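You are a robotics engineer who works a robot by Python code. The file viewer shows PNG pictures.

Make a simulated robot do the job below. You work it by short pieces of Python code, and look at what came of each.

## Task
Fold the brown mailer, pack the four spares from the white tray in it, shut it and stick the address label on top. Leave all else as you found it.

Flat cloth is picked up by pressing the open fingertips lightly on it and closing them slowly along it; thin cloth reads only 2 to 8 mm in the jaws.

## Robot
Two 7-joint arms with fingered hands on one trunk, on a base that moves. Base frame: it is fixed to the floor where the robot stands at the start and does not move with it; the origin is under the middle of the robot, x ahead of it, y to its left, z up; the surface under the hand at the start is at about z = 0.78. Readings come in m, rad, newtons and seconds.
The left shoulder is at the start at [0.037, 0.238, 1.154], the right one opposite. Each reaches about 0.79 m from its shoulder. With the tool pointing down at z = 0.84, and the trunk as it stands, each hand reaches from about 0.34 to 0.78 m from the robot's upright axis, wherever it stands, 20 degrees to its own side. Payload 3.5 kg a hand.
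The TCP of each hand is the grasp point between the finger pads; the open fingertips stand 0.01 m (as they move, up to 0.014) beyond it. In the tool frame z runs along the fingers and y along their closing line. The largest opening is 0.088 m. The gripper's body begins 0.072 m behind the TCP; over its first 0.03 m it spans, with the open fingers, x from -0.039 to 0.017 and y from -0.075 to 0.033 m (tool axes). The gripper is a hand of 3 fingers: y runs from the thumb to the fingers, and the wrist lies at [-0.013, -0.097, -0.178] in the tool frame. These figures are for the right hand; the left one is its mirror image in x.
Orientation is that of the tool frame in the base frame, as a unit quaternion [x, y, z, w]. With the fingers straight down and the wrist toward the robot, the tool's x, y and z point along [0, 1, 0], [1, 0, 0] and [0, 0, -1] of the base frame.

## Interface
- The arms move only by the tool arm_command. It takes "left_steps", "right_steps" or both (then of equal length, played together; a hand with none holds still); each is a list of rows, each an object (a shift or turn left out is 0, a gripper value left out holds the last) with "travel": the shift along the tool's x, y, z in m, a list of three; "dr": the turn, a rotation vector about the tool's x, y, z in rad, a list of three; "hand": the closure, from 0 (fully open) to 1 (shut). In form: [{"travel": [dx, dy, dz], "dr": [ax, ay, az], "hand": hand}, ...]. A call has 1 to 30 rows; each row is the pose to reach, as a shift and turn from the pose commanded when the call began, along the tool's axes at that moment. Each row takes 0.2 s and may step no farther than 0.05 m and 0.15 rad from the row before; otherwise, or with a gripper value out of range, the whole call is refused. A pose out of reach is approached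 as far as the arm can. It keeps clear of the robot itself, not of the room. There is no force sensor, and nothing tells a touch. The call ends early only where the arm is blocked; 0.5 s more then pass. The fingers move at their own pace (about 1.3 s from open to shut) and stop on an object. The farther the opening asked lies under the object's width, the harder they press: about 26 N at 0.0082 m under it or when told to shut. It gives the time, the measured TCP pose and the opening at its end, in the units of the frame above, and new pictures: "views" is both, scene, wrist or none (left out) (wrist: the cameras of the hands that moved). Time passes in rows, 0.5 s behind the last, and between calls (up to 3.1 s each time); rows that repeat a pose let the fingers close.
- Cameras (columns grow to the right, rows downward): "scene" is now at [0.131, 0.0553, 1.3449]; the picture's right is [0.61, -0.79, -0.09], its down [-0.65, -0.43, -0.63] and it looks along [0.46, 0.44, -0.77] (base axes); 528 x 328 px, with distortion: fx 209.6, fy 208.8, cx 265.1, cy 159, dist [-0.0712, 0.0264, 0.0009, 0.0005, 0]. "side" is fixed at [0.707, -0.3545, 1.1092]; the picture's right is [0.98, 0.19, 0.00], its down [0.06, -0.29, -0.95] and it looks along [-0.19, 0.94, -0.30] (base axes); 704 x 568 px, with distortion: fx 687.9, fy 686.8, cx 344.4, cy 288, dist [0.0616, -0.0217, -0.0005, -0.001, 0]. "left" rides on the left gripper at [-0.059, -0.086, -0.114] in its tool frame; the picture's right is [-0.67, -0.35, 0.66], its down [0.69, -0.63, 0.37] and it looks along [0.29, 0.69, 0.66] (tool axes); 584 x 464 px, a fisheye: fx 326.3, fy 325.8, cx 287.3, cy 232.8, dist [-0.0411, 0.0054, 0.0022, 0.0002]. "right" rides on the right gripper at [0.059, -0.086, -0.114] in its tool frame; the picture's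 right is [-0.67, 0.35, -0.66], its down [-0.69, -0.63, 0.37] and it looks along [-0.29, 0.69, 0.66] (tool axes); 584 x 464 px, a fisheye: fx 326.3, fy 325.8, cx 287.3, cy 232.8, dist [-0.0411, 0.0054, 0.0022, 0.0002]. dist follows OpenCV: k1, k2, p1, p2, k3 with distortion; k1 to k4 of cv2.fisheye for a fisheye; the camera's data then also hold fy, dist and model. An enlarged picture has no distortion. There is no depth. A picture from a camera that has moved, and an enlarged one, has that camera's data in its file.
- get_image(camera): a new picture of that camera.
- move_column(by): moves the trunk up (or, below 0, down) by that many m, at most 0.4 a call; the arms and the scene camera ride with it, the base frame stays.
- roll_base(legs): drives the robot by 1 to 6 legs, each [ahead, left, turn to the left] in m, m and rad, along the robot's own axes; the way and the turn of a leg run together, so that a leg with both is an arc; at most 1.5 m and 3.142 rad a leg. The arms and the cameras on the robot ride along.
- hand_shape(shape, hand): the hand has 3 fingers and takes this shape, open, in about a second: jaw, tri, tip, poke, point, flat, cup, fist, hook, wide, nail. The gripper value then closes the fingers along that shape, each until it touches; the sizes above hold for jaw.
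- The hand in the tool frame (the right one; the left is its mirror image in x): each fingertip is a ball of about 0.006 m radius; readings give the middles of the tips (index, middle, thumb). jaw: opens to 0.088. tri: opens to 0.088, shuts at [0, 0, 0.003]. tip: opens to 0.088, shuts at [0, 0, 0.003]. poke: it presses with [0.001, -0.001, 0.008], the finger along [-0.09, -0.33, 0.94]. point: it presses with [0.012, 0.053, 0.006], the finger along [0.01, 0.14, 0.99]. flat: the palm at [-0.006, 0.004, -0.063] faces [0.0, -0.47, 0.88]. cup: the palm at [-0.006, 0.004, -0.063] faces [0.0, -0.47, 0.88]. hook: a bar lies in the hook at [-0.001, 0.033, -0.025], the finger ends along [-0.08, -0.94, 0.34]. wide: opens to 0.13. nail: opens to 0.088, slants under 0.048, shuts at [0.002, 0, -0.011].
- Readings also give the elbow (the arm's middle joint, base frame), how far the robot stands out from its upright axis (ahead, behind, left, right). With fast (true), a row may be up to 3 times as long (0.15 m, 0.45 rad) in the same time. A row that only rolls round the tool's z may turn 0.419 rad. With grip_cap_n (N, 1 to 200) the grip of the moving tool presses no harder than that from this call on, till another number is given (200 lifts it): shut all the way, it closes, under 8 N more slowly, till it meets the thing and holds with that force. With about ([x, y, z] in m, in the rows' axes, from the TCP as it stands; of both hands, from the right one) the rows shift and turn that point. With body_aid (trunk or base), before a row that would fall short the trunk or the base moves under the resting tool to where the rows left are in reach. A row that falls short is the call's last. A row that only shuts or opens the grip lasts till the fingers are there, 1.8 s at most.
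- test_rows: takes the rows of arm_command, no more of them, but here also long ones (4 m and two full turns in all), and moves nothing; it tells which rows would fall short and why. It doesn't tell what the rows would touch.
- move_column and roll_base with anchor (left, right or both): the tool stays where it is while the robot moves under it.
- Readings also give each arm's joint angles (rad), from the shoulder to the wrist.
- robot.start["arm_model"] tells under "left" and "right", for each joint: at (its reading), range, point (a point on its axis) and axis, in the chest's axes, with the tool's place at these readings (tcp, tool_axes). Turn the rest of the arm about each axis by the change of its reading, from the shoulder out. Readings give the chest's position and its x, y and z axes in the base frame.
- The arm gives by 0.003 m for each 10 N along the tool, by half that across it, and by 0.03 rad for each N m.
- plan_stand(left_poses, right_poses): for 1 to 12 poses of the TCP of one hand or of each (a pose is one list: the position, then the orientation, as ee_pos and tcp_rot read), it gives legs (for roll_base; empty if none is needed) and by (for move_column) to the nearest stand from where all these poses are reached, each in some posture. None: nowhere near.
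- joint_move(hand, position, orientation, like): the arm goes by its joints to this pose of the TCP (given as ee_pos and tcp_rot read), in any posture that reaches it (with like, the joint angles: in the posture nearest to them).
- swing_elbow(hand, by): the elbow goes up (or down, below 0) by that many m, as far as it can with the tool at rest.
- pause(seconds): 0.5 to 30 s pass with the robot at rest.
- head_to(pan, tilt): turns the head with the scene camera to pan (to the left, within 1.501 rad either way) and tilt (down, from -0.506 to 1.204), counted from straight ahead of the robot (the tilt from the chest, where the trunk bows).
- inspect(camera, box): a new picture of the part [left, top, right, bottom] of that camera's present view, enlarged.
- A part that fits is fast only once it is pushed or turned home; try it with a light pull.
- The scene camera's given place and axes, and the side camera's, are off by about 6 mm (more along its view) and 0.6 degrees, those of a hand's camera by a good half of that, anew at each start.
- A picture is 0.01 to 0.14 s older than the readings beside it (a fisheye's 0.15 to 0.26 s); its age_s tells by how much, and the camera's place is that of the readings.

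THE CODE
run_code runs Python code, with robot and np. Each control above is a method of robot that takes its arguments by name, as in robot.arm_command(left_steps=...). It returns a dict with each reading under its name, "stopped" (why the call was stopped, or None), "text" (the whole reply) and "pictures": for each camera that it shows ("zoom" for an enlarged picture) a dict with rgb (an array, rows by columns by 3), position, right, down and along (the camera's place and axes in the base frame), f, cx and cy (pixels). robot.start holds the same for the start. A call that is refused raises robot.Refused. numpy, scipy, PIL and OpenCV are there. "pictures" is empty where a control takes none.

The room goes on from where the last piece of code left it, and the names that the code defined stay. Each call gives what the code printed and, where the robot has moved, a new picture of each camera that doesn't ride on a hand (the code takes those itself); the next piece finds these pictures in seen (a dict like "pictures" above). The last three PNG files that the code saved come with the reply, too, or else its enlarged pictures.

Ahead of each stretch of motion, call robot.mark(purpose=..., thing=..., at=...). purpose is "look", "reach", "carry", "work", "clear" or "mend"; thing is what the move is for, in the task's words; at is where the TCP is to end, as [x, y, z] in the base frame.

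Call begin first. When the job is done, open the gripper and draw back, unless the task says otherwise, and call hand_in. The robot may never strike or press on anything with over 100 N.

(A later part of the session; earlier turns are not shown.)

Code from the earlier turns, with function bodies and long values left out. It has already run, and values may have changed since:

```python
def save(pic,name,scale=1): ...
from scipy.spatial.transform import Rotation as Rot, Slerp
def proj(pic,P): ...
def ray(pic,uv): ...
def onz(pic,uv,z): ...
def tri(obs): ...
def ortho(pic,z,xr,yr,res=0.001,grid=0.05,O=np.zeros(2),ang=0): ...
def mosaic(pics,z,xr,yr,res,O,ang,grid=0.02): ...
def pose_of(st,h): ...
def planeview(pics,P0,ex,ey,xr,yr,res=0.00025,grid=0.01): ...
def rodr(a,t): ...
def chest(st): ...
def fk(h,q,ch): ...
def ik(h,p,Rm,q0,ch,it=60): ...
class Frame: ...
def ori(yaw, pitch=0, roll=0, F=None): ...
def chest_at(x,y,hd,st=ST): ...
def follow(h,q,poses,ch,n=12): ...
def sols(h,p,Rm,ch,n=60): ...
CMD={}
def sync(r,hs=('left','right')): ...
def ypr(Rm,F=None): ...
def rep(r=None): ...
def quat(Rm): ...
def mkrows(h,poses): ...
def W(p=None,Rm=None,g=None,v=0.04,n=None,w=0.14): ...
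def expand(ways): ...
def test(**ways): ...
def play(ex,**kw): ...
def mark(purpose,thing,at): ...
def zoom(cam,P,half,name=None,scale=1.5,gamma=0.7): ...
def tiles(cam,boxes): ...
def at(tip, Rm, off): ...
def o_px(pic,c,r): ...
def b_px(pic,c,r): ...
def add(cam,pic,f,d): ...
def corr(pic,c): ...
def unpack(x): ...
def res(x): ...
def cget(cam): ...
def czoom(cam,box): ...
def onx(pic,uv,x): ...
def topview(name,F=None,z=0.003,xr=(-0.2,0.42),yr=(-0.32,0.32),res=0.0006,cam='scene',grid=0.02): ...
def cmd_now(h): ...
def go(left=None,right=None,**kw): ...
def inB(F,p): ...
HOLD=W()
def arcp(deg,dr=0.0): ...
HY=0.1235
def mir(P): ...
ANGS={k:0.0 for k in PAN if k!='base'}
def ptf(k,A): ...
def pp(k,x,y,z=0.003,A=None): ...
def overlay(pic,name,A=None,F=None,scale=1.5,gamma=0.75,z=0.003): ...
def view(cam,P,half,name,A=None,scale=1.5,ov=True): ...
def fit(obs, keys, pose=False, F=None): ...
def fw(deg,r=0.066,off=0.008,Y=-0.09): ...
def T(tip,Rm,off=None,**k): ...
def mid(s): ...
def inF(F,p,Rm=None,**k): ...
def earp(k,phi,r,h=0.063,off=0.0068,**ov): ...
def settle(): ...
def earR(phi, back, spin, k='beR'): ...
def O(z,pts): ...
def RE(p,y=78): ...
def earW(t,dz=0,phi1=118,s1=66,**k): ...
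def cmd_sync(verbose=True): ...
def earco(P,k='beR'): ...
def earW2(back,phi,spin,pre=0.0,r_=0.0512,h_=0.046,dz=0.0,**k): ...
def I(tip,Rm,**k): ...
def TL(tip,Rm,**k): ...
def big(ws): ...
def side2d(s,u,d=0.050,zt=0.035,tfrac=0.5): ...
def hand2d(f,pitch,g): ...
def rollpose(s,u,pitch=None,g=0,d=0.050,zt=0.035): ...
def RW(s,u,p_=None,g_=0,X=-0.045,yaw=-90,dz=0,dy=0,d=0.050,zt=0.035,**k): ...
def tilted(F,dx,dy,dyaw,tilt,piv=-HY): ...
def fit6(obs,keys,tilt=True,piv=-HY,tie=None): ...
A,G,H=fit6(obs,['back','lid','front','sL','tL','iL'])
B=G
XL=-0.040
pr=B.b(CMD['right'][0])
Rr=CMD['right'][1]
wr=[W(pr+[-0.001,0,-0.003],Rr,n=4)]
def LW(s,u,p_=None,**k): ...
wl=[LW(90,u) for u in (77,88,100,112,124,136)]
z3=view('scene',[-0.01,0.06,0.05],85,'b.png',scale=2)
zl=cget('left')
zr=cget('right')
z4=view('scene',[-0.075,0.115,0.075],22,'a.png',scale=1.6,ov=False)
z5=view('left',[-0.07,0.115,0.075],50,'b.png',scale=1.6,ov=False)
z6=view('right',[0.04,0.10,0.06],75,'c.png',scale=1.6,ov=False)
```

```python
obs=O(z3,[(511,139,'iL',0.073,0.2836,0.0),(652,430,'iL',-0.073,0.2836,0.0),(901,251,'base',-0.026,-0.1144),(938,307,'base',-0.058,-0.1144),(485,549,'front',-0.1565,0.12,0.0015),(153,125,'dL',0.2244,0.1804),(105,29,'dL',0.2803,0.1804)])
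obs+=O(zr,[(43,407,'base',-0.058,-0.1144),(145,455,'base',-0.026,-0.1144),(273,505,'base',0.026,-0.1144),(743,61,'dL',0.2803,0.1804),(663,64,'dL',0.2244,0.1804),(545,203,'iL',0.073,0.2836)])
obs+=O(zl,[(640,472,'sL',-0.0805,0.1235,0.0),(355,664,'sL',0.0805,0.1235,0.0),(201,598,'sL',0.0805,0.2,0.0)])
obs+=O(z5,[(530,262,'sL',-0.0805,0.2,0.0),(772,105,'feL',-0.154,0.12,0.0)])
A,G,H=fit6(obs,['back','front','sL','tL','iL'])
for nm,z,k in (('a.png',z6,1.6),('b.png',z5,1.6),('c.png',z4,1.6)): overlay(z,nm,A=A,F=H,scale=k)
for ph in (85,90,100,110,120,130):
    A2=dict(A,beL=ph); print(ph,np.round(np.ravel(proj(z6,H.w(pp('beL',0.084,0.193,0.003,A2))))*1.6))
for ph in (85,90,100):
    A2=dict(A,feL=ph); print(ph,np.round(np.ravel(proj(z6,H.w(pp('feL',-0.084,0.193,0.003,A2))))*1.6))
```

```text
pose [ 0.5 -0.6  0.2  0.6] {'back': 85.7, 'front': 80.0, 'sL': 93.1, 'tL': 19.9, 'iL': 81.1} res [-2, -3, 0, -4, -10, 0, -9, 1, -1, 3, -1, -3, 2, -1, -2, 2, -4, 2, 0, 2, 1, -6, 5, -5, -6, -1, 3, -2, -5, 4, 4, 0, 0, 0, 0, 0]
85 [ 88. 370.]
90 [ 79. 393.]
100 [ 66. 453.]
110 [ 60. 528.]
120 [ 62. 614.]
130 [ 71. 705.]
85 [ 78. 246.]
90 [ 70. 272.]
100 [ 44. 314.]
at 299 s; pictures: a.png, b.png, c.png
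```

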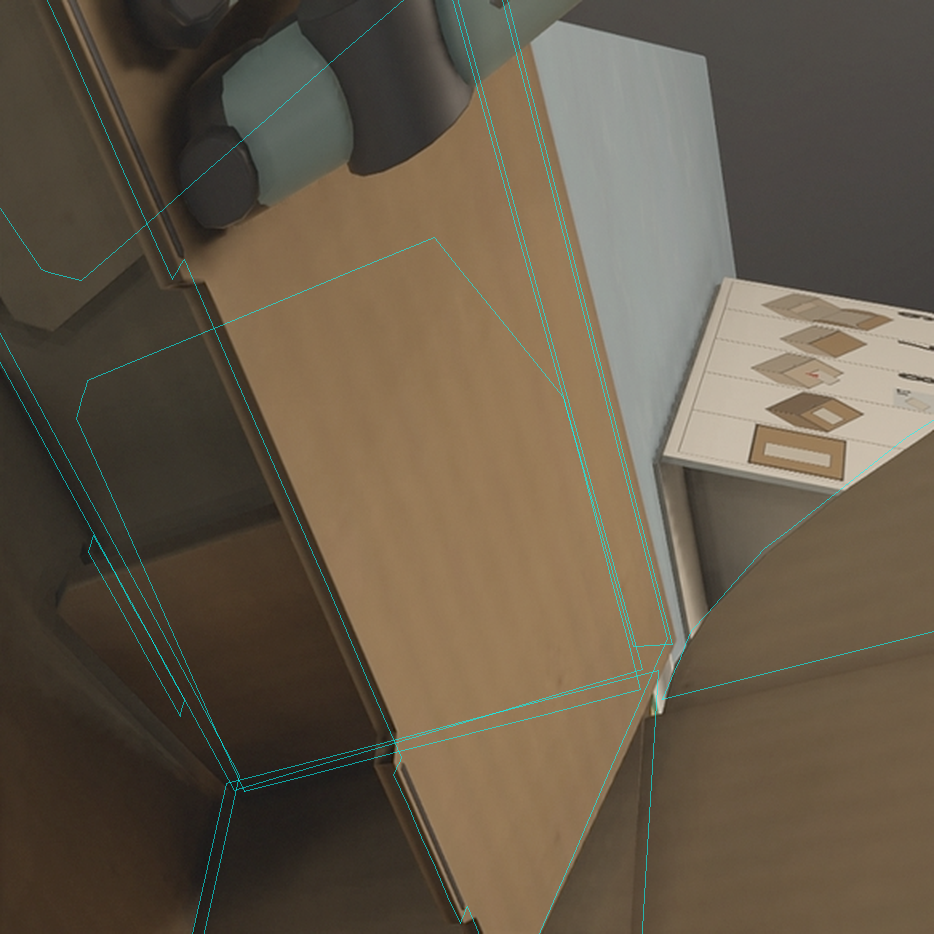

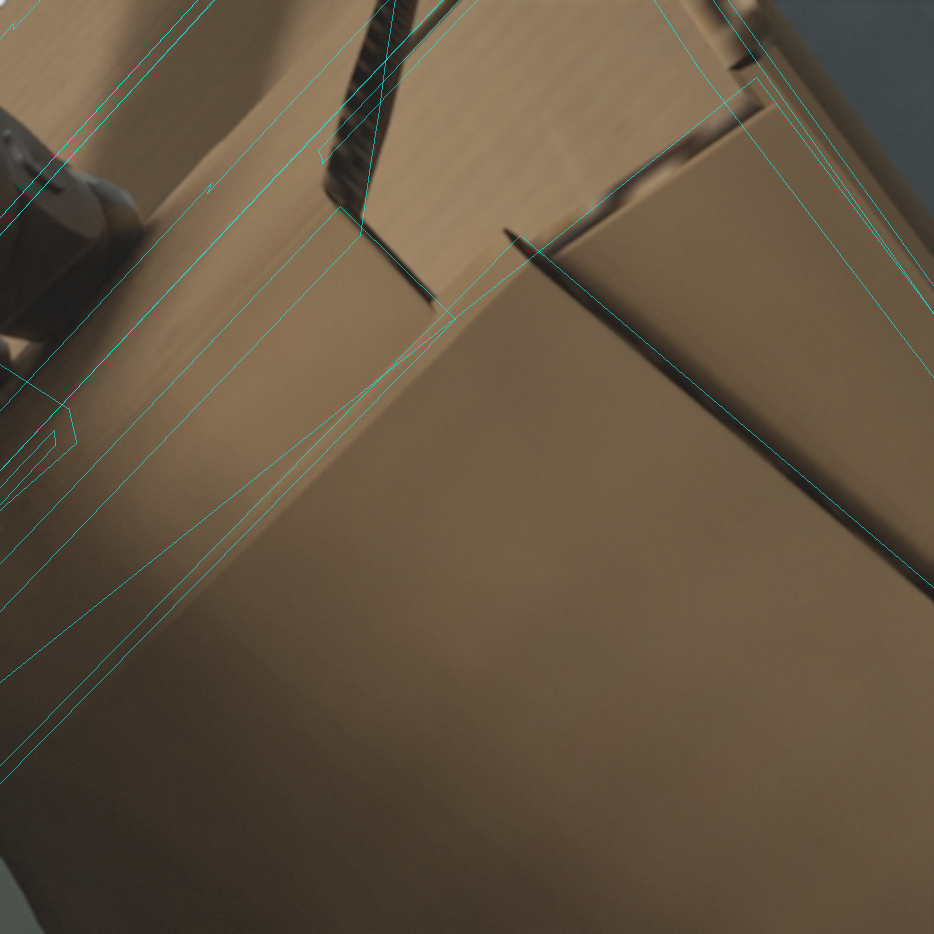

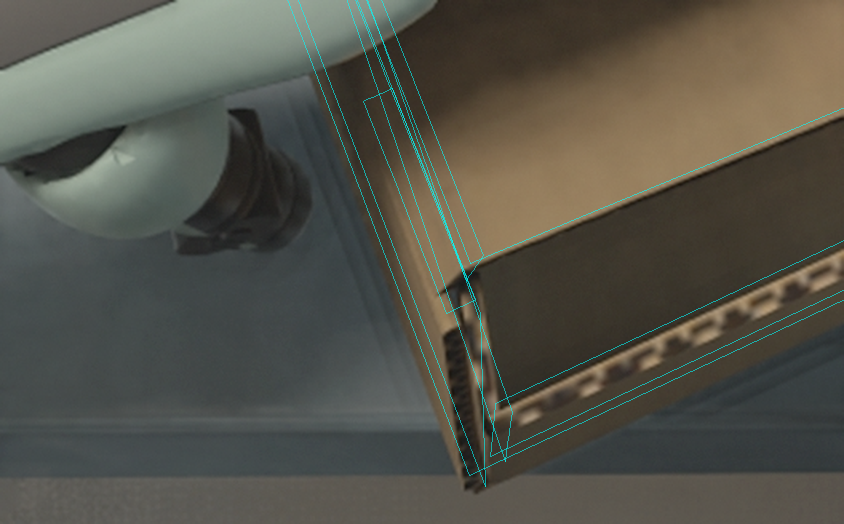

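```python
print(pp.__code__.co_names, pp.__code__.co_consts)
obs2=obs+O(z5,[(505,230,'sL',-0.0805,0.2,0.003),(435,307,'tL',-0.076,0.2,0.0)])+O(z6,[(60,607,'beL',0.082,0.19,0.003),(50,331,'feL',-0.086,0.1942,0.003),(205,285,'iL',-0.029,0.2836,0.0),(397,735,'iL',0.029,0.2836,0.0)])
ANGS.update(beL=118,feL=100,sL=92,tL=25,iL=78,front=80,back=86)
for hz in (0.0,0.0015,0.003):
    HZ=hz; print(hz,np.round(pp('sL',0,0.2,0.0,dict(ANGS,sL=90)),4)); A,G,H=fit6(obs2,['back','front','sL','tL','iL','beL','feL'])
overlay(z5,'b.png',A=A,F=H,scale=1.6); overlay(z4,'c.png',A=A,F=H,scale=1.6); overlay(z6,'a.png',A=A,F=H,scale=1.6)
```

```text
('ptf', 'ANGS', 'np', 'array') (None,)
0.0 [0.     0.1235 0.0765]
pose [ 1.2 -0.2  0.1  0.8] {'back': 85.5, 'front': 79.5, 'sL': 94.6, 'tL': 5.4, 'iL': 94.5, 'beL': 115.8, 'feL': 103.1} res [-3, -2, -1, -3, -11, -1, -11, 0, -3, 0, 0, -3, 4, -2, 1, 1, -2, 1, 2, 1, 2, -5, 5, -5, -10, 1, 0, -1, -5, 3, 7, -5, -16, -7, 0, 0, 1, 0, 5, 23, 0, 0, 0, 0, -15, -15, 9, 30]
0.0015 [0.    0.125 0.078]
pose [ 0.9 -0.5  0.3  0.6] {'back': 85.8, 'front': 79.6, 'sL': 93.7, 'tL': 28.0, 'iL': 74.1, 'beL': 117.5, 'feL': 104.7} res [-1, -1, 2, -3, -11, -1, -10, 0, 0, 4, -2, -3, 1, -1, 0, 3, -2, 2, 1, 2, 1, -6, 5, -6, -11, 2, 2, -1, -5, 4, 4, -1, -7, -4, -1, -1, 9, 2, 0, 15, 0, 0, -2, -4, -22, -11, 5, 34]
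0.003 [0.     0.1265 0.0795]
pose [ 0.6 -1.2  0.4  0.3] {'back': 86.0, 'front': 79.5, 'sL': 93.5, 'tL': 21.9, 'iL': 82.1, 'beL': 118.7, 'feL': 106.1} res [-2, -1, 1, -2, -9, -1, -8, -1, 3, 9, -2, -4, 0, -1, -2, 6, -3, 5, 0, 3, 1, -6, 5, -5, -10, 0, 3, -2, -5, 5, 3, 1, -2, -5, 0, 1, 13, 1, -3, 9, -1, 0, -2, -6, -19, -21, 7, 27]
at 299 s; pictures: b.png, c.png, a.png
```

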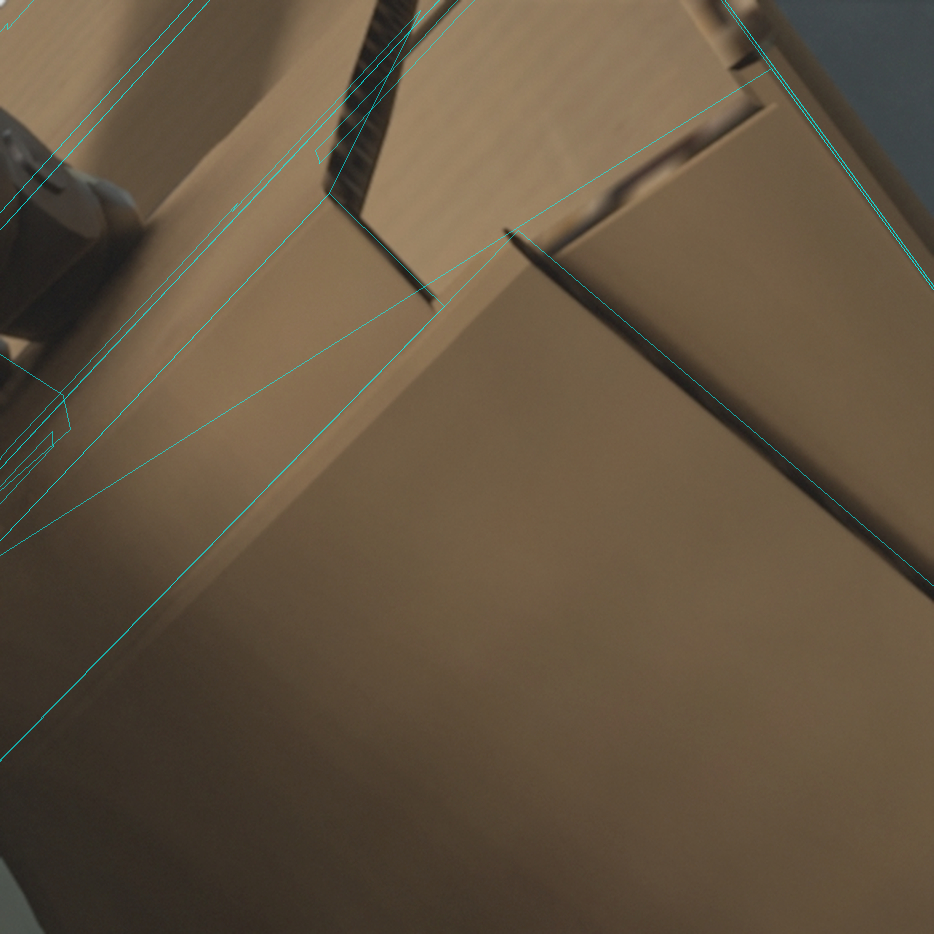

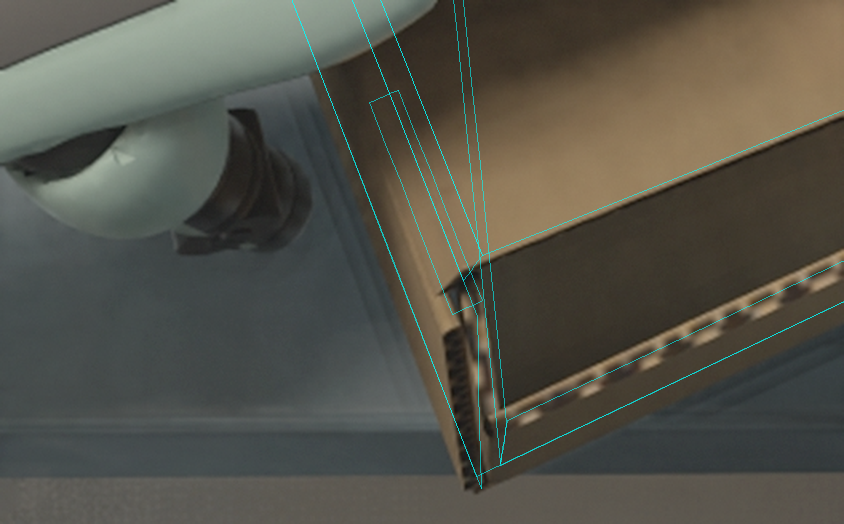

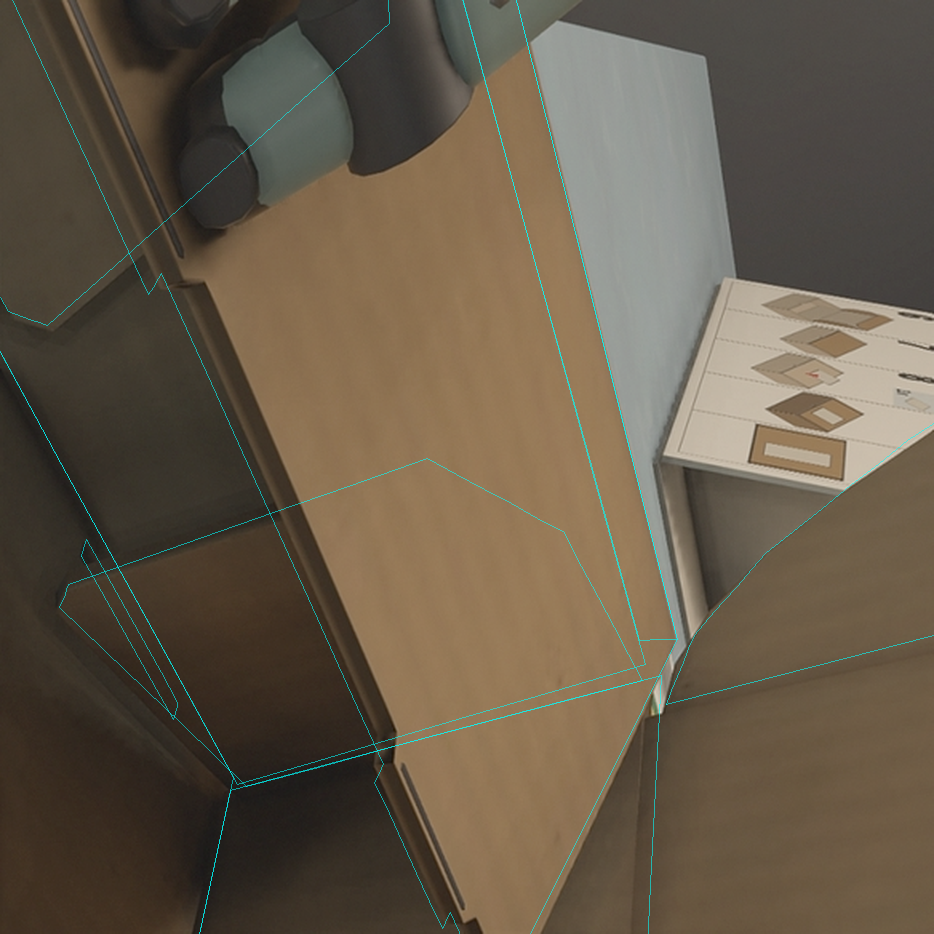

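```python
HZ=0.002
A,G,H=fit6(obs2,['back','front','sL','tL','iL','beL','feL'])
B=G; ANGS.update({k:float(A[k]) for k in ('back','front','sL','tL','iL','beL','feL')})
def TF(t,f,X=None,sg=1,yaw=None,**k):
    t=np.array(t);f=np.array(f); v=f-t; p_=np.degrees(np.arctan2(v[1],-v[0])); g_=1-(np.linalg.norm(v)/2-0.0062)/0.0437
    tcp,y,z,hy=hand2d(f,p_,g_); k.setdefault('v',0.008); k.setdefault('w',0.1)
    return W([XL if X is None else X,sg*tcp[0],tcp[1]],ori(-90*sg if yaw is None else yaw,p_),g=float(np.clip(g_,0,1)),**k)
XL=-0.041
wl=[TF((0.135,0.035),(0.064,0.076)),TF((0.136,0.039),(0.070,0.090)),TF((0.136,0.04),(0.074,0.101))]
print([(np.round(B.b(w['p']),3).tolist(),round(ypr(w['R'])[1]),round(w['g'],2)) for w in wl])
mark('mend','left inner wall of the brown mailer: free the ears',B.b(wl[-1]['p']))
r=go(left=wl,right=[HOLD])
ANGS.update(sL=86,tL=30,iL=55,beL=92,feL=90)
z6=view('right',[0.04,0.10,0.06],75,'c.png',scale=1.6)
z4=view('scene',[-0.02,0.10,0.06],60,'a.png',scale=2)
zl=cget('left'); zl['scale']=1.5; overlay(zl,'b.png')
```

```text
pose [ 0.7 -0.7  0.3  0.5] {'back': 85.8, 'front': 79.6, 'sL': 93.6, 'tL': 28.4, 'iL': 74.4, 'beL': 118.0, 'feL': 105.0} res [-1, -1, 2, -3, -10, -1, -10, 0, 1, 6, -2, -3, 1, -1, -1, 4, -3, 3, 1, 2, 1, -6, 5, -5, -11, 1, 3, -2, -5, 5, 4, 0, -3, -5, -1, 0, 12, 1, -1, 11, 0, 0, -2, -5, -21, -15, 5, 32]
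[([-0.041, 0.101, 0.058], 30, 0.2), ([-0.041, 0.105, 0.066], 38, 0.19), ([-0.041, 0.107, 0.072], 44, 0.15)]
left B [-42.1 107.   71.5] ypr [-90.1  44.3   0.1] err [-1.1  0.2 -0.8] [ 0.3 -0.1 -0.1] gap 0.081 q [ 0.26  0.99 -0.91  2.28  0.74 -0.06 -0.07]
    tipsB [[-47.4, 74.6, 95.9], [-32.7, 71.7, 100.4], [-42.3, 133.4, 41.0]] tool [[-5.3, 40.2, 5.1], [9.4, 45.4, 3.9], [-0.3, -40.2, 3.4]]
right B [ 40.9 -86.1  46.6] ypr [ 66.3  -0.7 -22.8] err [0.7 0.6 1. ] [-0.2 -0.2 -0. ] gap 0.0 q [ 0.87  0.93 -0.99  1.95 -2.3   0.93  2.29]
    tipsB [[39.5, -81.5, 42.3], [49.7, -90.5, 47.2], [39.3, -93.5, 45.3]] tool [[4.6, 3.7, 2.7], [-9.3, -0.4, 3.3], [-0.9, -7.4, 1.9]]
at 301 s; pictures: scene, side, c.png, a.png, b.png
```

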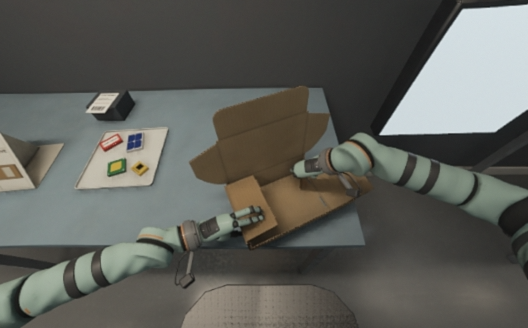

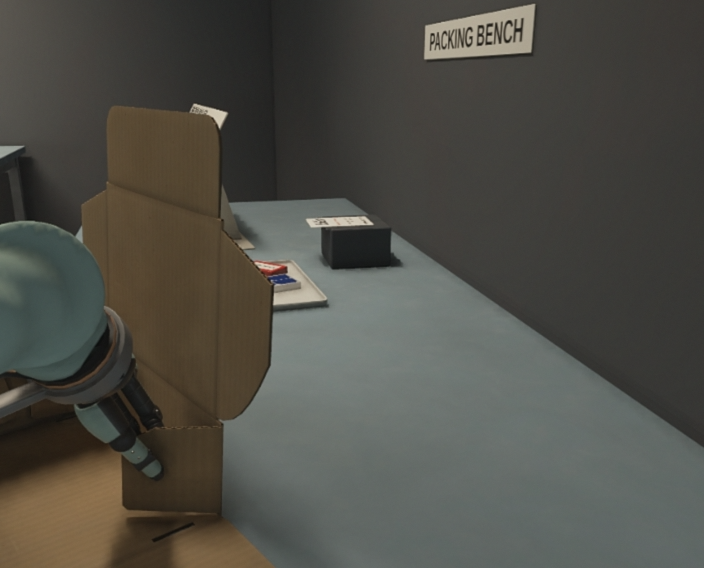

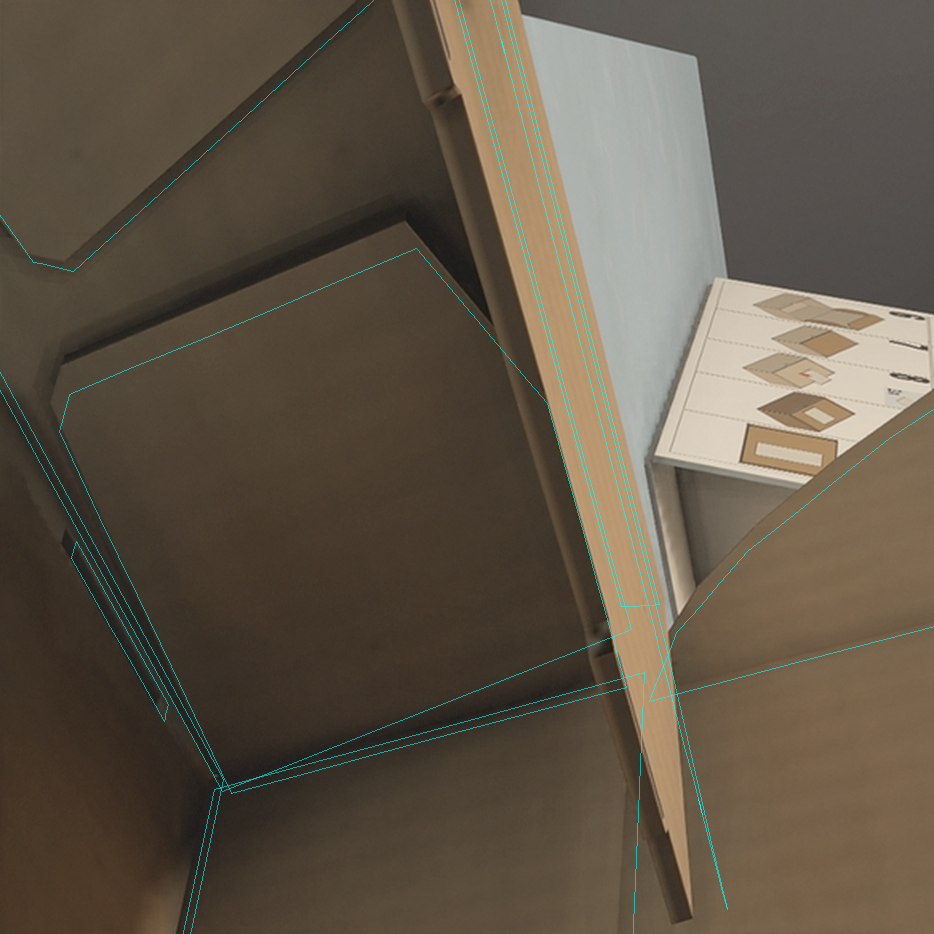

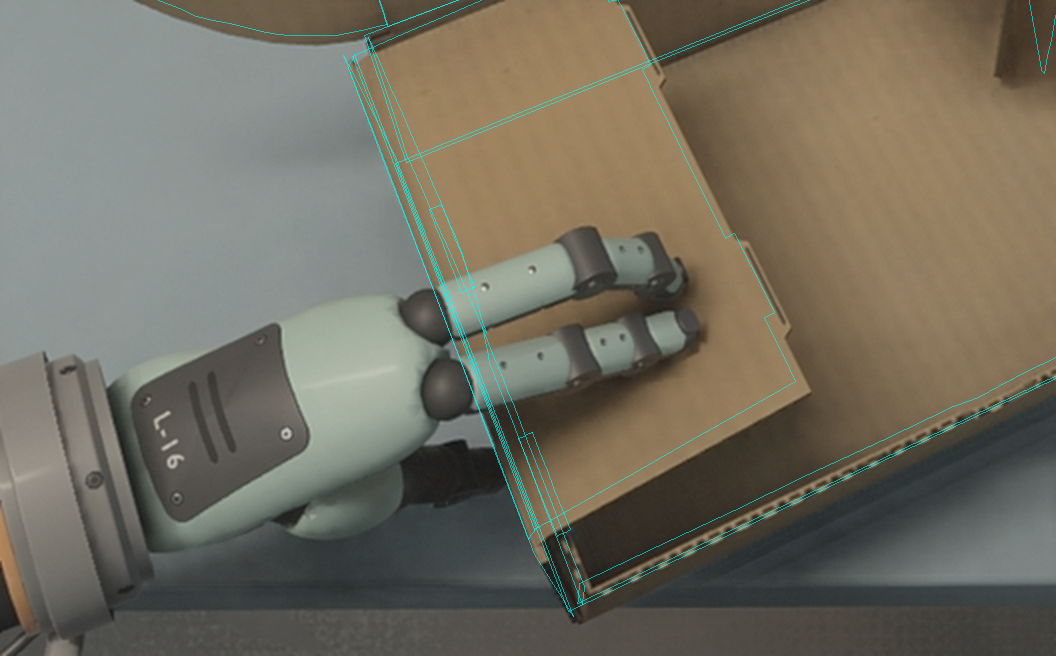

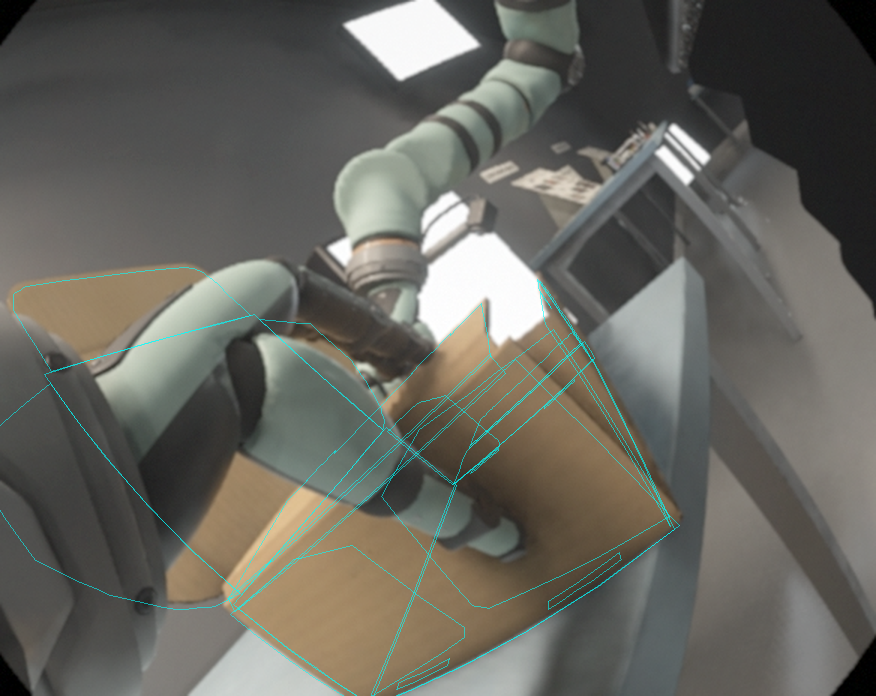

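```python
def fpt(s,u,d=0.053,tf=0.4,off=0.008):
    e=lambda a:np.array([np.cos(np.radians(a)),np.sin(np.radians(a))])
    return np.array([HY,HZ])+0.0765*e(s)+0.0068*e(s+u*tf)+d*e(s+u)+off*e(s+u-90)
print([np.round(fpt(86,u),4) for u in (85,100,115,130,145,160)])
pr=B.b(CMD['right'][0]); Rr=CMD['right'][1]
wr=[W(pr+[-0.002,0,-0.003],Rr,n=2)]
wl=[TF((0.1375,0.04),(0.0765,0.099),n=2)]+[TF((0.137,zt),fpt(86,u,tf=tf)+[0.001,0]) for u,zt,tf in ((98,0.04,0.38),(110,0.039,0.4),(122,0.038,0.42),(134,0.036,0.44))]
print([(np.round(B.b(w['p']),3).tolist(),round(ypr(w['R'])[1]),round(w['g'],2)) for w in wl])
mark('work','roll the left inner wall of the brown mailer in',B.b(wl[-1]['p']))
r=go(left=wl,right=wr)
ANGS.update(sL=88,tL=58,iL=74,back=89.5,front=84)
z6=view('right',[0.04,0.10,0.05],75,'c.png',scale=1.6)
z4=view('scene',[-0.02,0.10,0.06],60,'a.png',scale=2)
zl=cget('left'); zl['scale']=1.5; overlay(zl,'b.png')
```

```text
[array([0.0743, 0.1004]), array([0.0713, 0.0862]), array([0.0719, 0.0718]), array([0.0762, 0.0582]), array([0.0838, 0.0462]), array([0.0941, 0.0365])]
[([-0.041, 0.109, 0.071], 44, 0.17), ([-0.041, 0.106, 0.066], 37, 0.22), ([-0.041, 0.106, 0.06], 30, 0.29), ([-0.041, 0.107, 0.054], 23, 0.36), ([-0.041, 0.109, 0.048], 17, 0.44)]
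left B [-40.3 108.9  49.6] ypr [-90.   17.5   0. ] err [0.7 0.4 2.1] [-0.1 -0.  -0. ] gap 0.0793 q [ 0.38  0.86 -0.83  2.38  0.9  -0.93  0.35]
    tipsB [[-45.4, 67.0, 58.1], [-31.7, 66.8, 59.3], [-39.7, 143.3, 34.6]] tool [[-5.1, 42.5, 4.5], [8.6, 43.1, 3.4], [0.6, -37.3, 4.0]]
right B [ 37.7 -85.5  45.4] ypr [ 66.3  -0.7 -22.8] err [-0.5  1.2  2.8] [-0.2 -0.2 -0. ] gap 0.0 q [ 0.86  0.93 -0.99  1.96 -2.3   0.93  2.3 ]
    tipsB [[36.2, -80.8, 41.1], [46.5, -89.8, 46.0], [36.1, -92.9, 44.1]] tool [[4.6, 3.7, 2.7], [-9.3, -0.4, 3.3], [-0.9, -7.4, 1.9]]
at 306 s; pictures: scene, side, c.png, a.png, b.png
```

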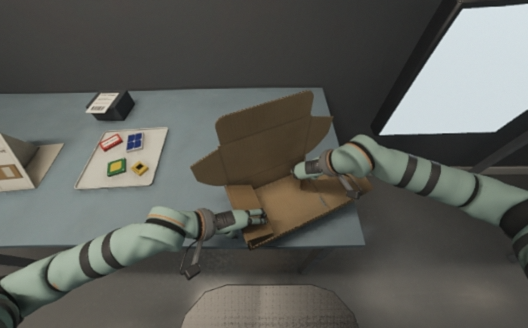

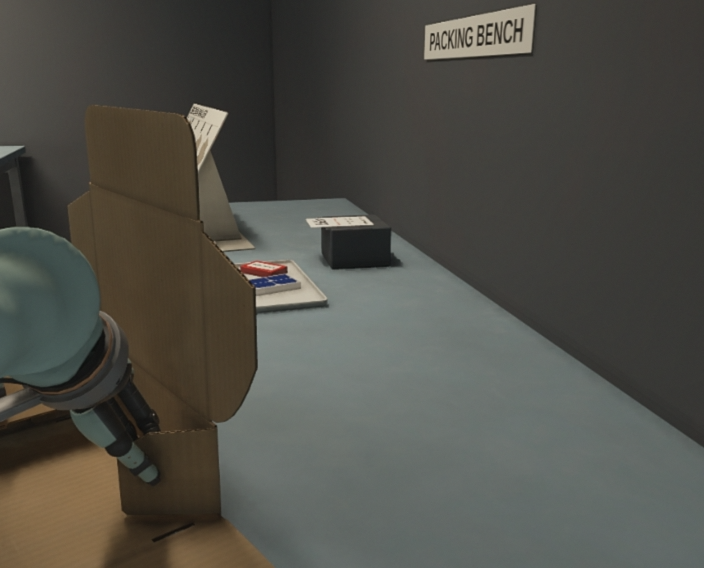

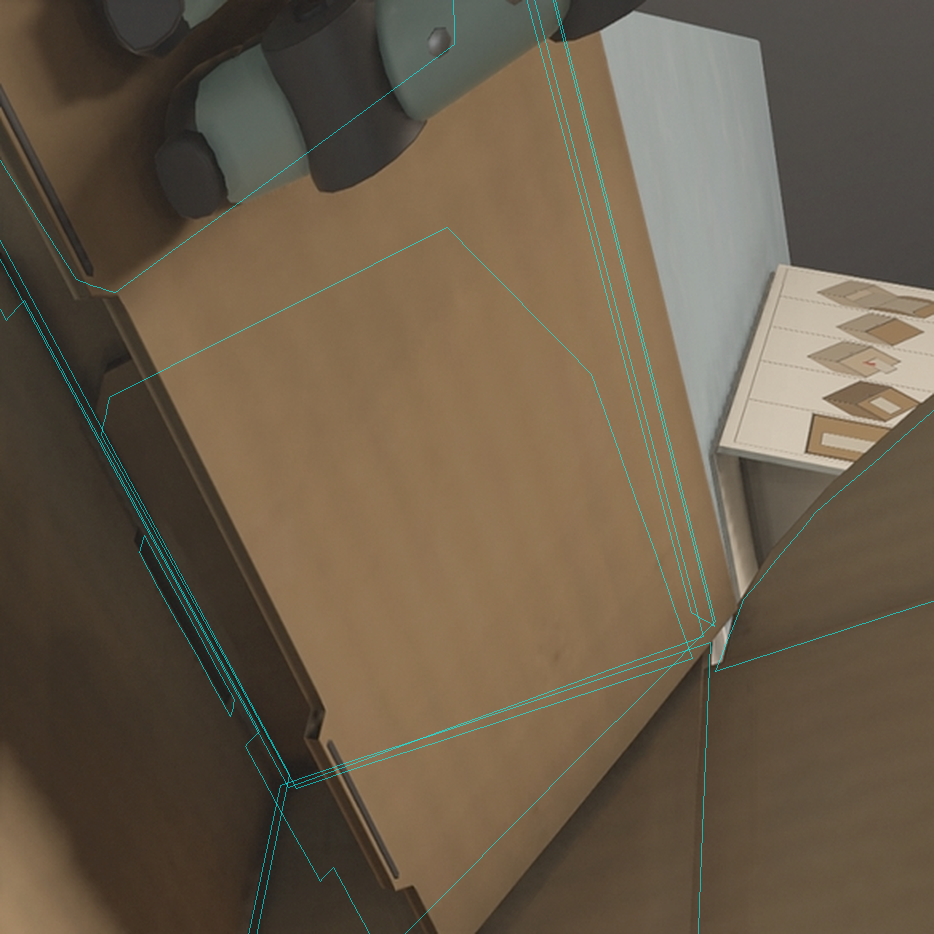

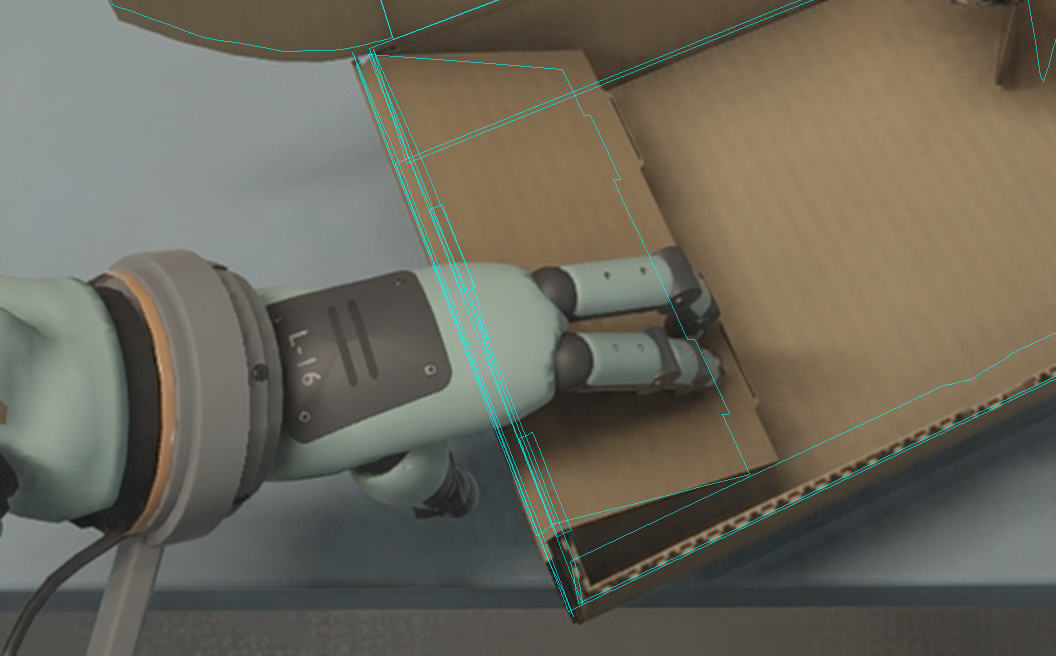

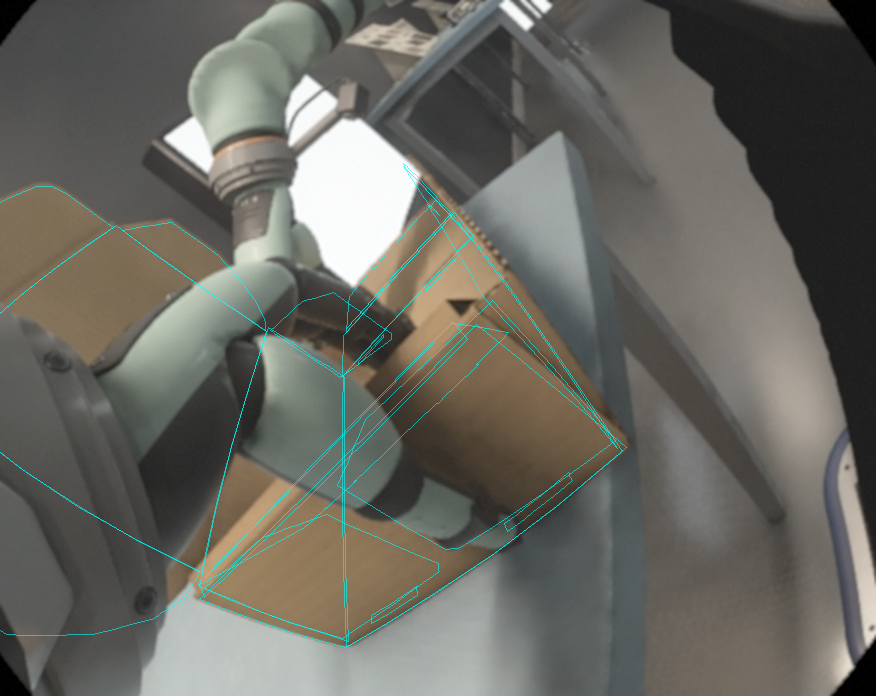

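```python
settle()
z5=view('left',[-0.07,0.115,0.075],50,'b.png',scale=1.6,ov=False)
z4=view('scene',[-0.075,0.115,0.075],22,'a.png',scale=1.6,ov=False)
z6=view('right',[0.04,0.10,0.05],75,'c.png',scale=1.6,ov=False)
```

```text
left B [-40.2 108.8  49.3] ypr [-90.   17.5   0. ] err [0.8 0.2 1.8] [-0.1 -0.  -0. ] gap 0.0775 q [ 0.38  0.86 -0.83  2.37  0.9  -0.93  0.34]
    tipsB [[-45.6, 67.5, 58.6], [-31.6, 66.6, 59.0], [-39.6, 143.1, 34.3]] tool [[-5.4, 42.2, 3.5], [8.6, 43.1, 3.4], [0.6, -37.3, 4.0]]
right B [ 37.6 -85.5  45.4] ypr [ 66.3  -0.6 -22.7] err [-0.6  1.1  2.8] [-0.  -0.1 -0. ] gap 0.0 q [ 0.86  0.93 -0.99  1.96 -2.3   0.93  2.3 ]
    tipsB [[36.2, -80.9, 41.1], [46.4, -89.9, 45.9], [36.0, -92.9, 44.1]] tool [[4.6, 3.7, 2.7], [-9.3, -0.4, 3.3], [-0.9, -7.4, 1.9]]
at 310 s; pictures: scene, side, b.png, a.png, c.png
```

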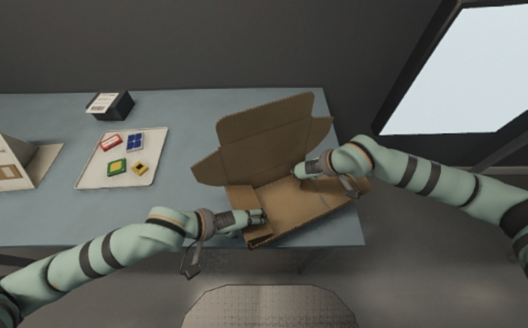

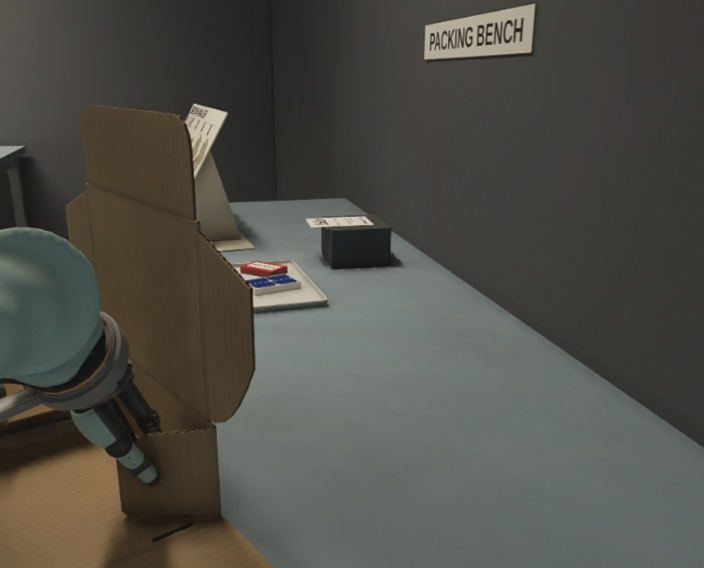

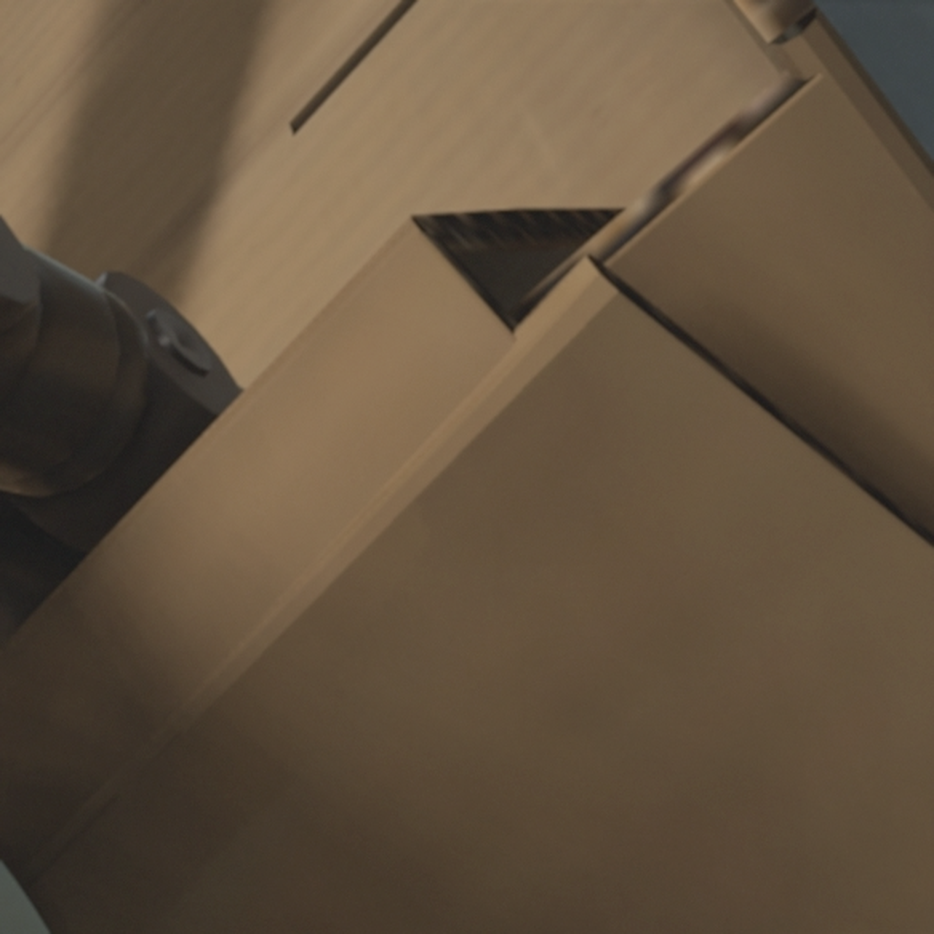

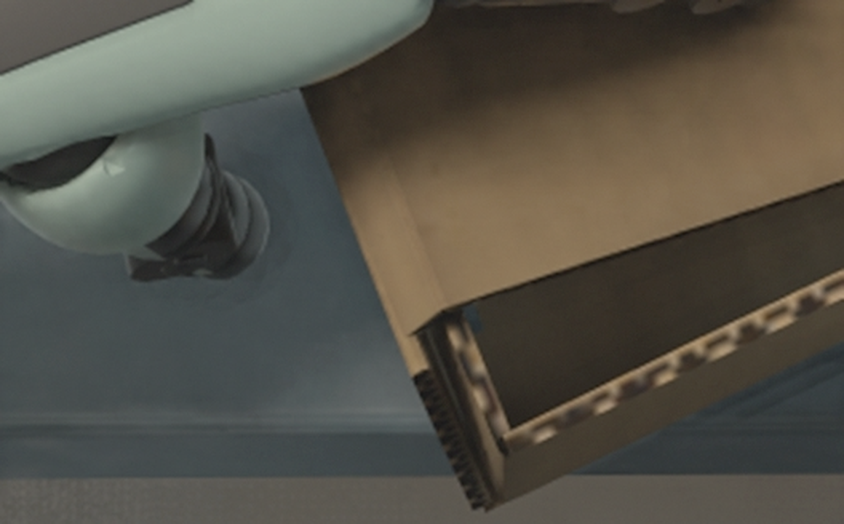

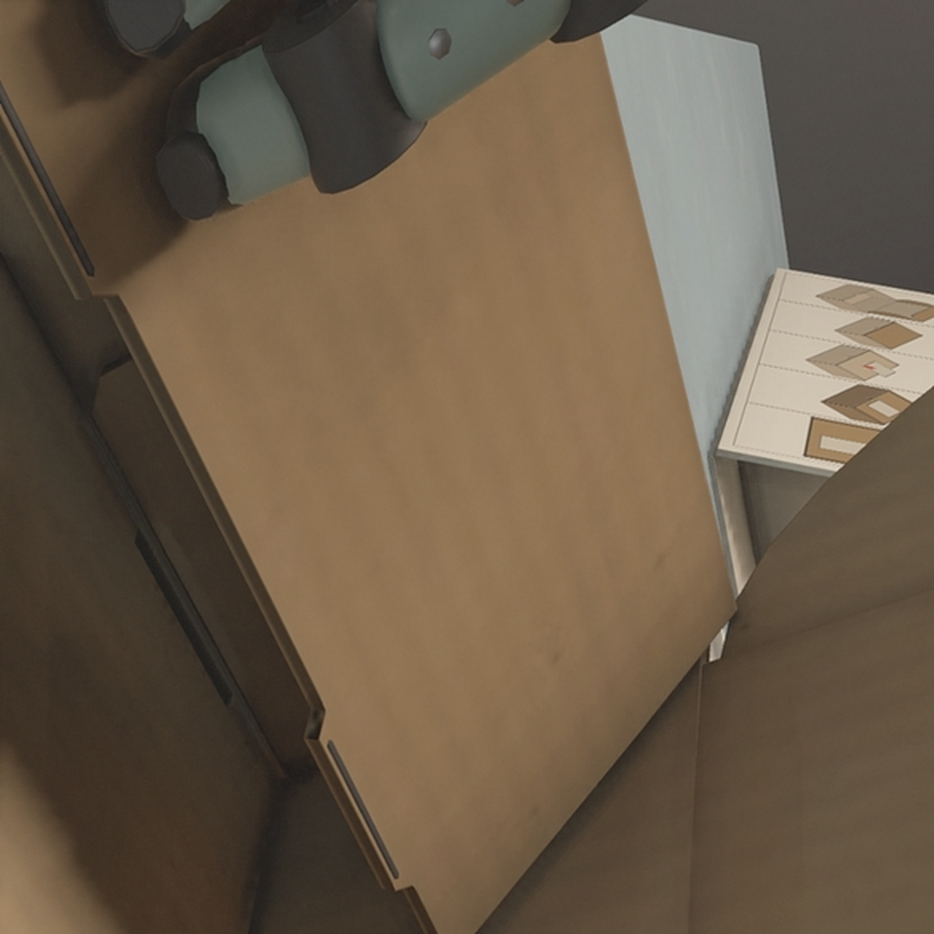

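```python
def midW(a,b,f=0.5):
    Rm=Rot.from_rotvec(Rot.from_matrix(b['R']@a['R'].T).as_rotvec()*f).as_matrix()@a['R']
    return dict(b,p=a['p']+(b['p']-a['p'])*f,R=Rm,n=1)
def stepped(ws,h):
    out=[]; prev=dict(p=CMD[h][0],R=CMD[h][1])
    for w in ws: out+=[midW(prev,w),dict(w,n=1)]; prev=w
    return out
pts=[(136,35,0.033),(148,45,0.030),(159,52,0.028),(169,58,0.027)]
wl=[TF((0.1345,zt),fpt(89,u,d=0.057,tf=t/u)+[0.003,-0.001]) for u,t,zt in pts]
print([(np.round(B.b(w['p']),3).tolist(),round(ypr(w['R'])[1]),round(w['g'],2)) for w in wl])
wl=stepped(wl,'left'); test(left=wl)
mark('work','roll the left inner wall of the brown mailer in',B.b(wl[-1]['p']))
r=go(left=wl,right=[HOLD]); settle()
ANGS.update(sL=89,tL=58,iL=111)
z5=view('left',[-0.07,0.115,0.075],50,'b.png',scale=1.4,ov=False)
z4=view('scene',[-0.02,0.10,0.06],50,'a.png',scale=1.8)
z6=view('right',[0.04,0.10,0.04],75,'c.png',scale=1.6,ov=False)
```

```text
[([-0.041, 0.107, 0.043], 15, 0.47), ([-0.041, 0.11, 0.037], 10, 0.57), ([-0.041, 0.114, 0.032], 6, 0.67), ([-0.041, 0.118, 0.03], 0, 0.78)]
TEST rows 8 every row is in reach
left fingertips at the last pose, as now bent (base frame): [[0.296, 0.119, 0.805], [0.306, 0.129, 0.805], [0.24, 0.174, 0.805]]
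left B [-40.8 115.   36.5] ypr [-90.    1.5   0.2] err [ 0.2 -3.5  6.9] [-1.3 -0.2  0. ] gap 0.079 q [ 0.56  0.8  -0.93  2.35  1.05 -1.34  0.6 ]
    tipsB [[-46.1, 67.3, 33.9], [-32.1, 67.2, 34.6], [-40.2, 152.1, 31.5]] tool [[-5.3, 47.6, 3.8], [8.7, 47.7, 3.2], [0.6, -37.3, 4.0]]
right B [ 37.7 -86.7  45.1] ypr [ 66.3  -0.6 -22.7] err [-0.5 -0.   2.5] [-0.  -0.1 -0. ] gap 0.0 q [ 0.86  0.93 -0.99  1.96 -2.3   0.93  2.29]
    tipsB [[36.2, -82.0, 40.8], [46.8, -90.8, 45.8], [35.2, -94.4, 43.3]] tool [[4.6, 3.7, 2.7], [-9.5, -0.1, 3.2], [-0.1, -8.0, 2.1]]
left B [-40.8 115.   36.4] ypr [-90.    1.5   0.2] err [ 0.2 -3.5  6.8] [-1.3 -0.2  0. ] gap 0.0784 q [ 0.56  0.8  -0.93  2.35  1.05 -1.35  0.6 ]
    tipsB [[-46.1, 67.3, 33.8], [-31.4, 66.8, 36.1], [-40.2, 152.1, 31.4]] tool [[-5.3, 47.6, 3.8], [9.4, 48.1, 1.6], [0.6, -37.3, 4.0]]
right B [ 37.7 -86.6  45.2] ypr [ 66.3  -0.6 -22.7] err [-0.4  0.1  2.6] [-0.  -0.1 -0. ] gap 0.0 q [ 0.86  0.93 -0.99  1.96 -2.3   0.93  2.29]
    tipsB [[36.3, -82.0, 40.9], [46.8, -90.7, 45.9], [35.3, -94.3, 43.4]] tool [[4.6, 3.7, 2.7], [-9.5, -0.1, 3.2], [-0.1, -8.0, 2.1]]
at 318 s; pictures: scene, side, b.png, a.png, c.png
```

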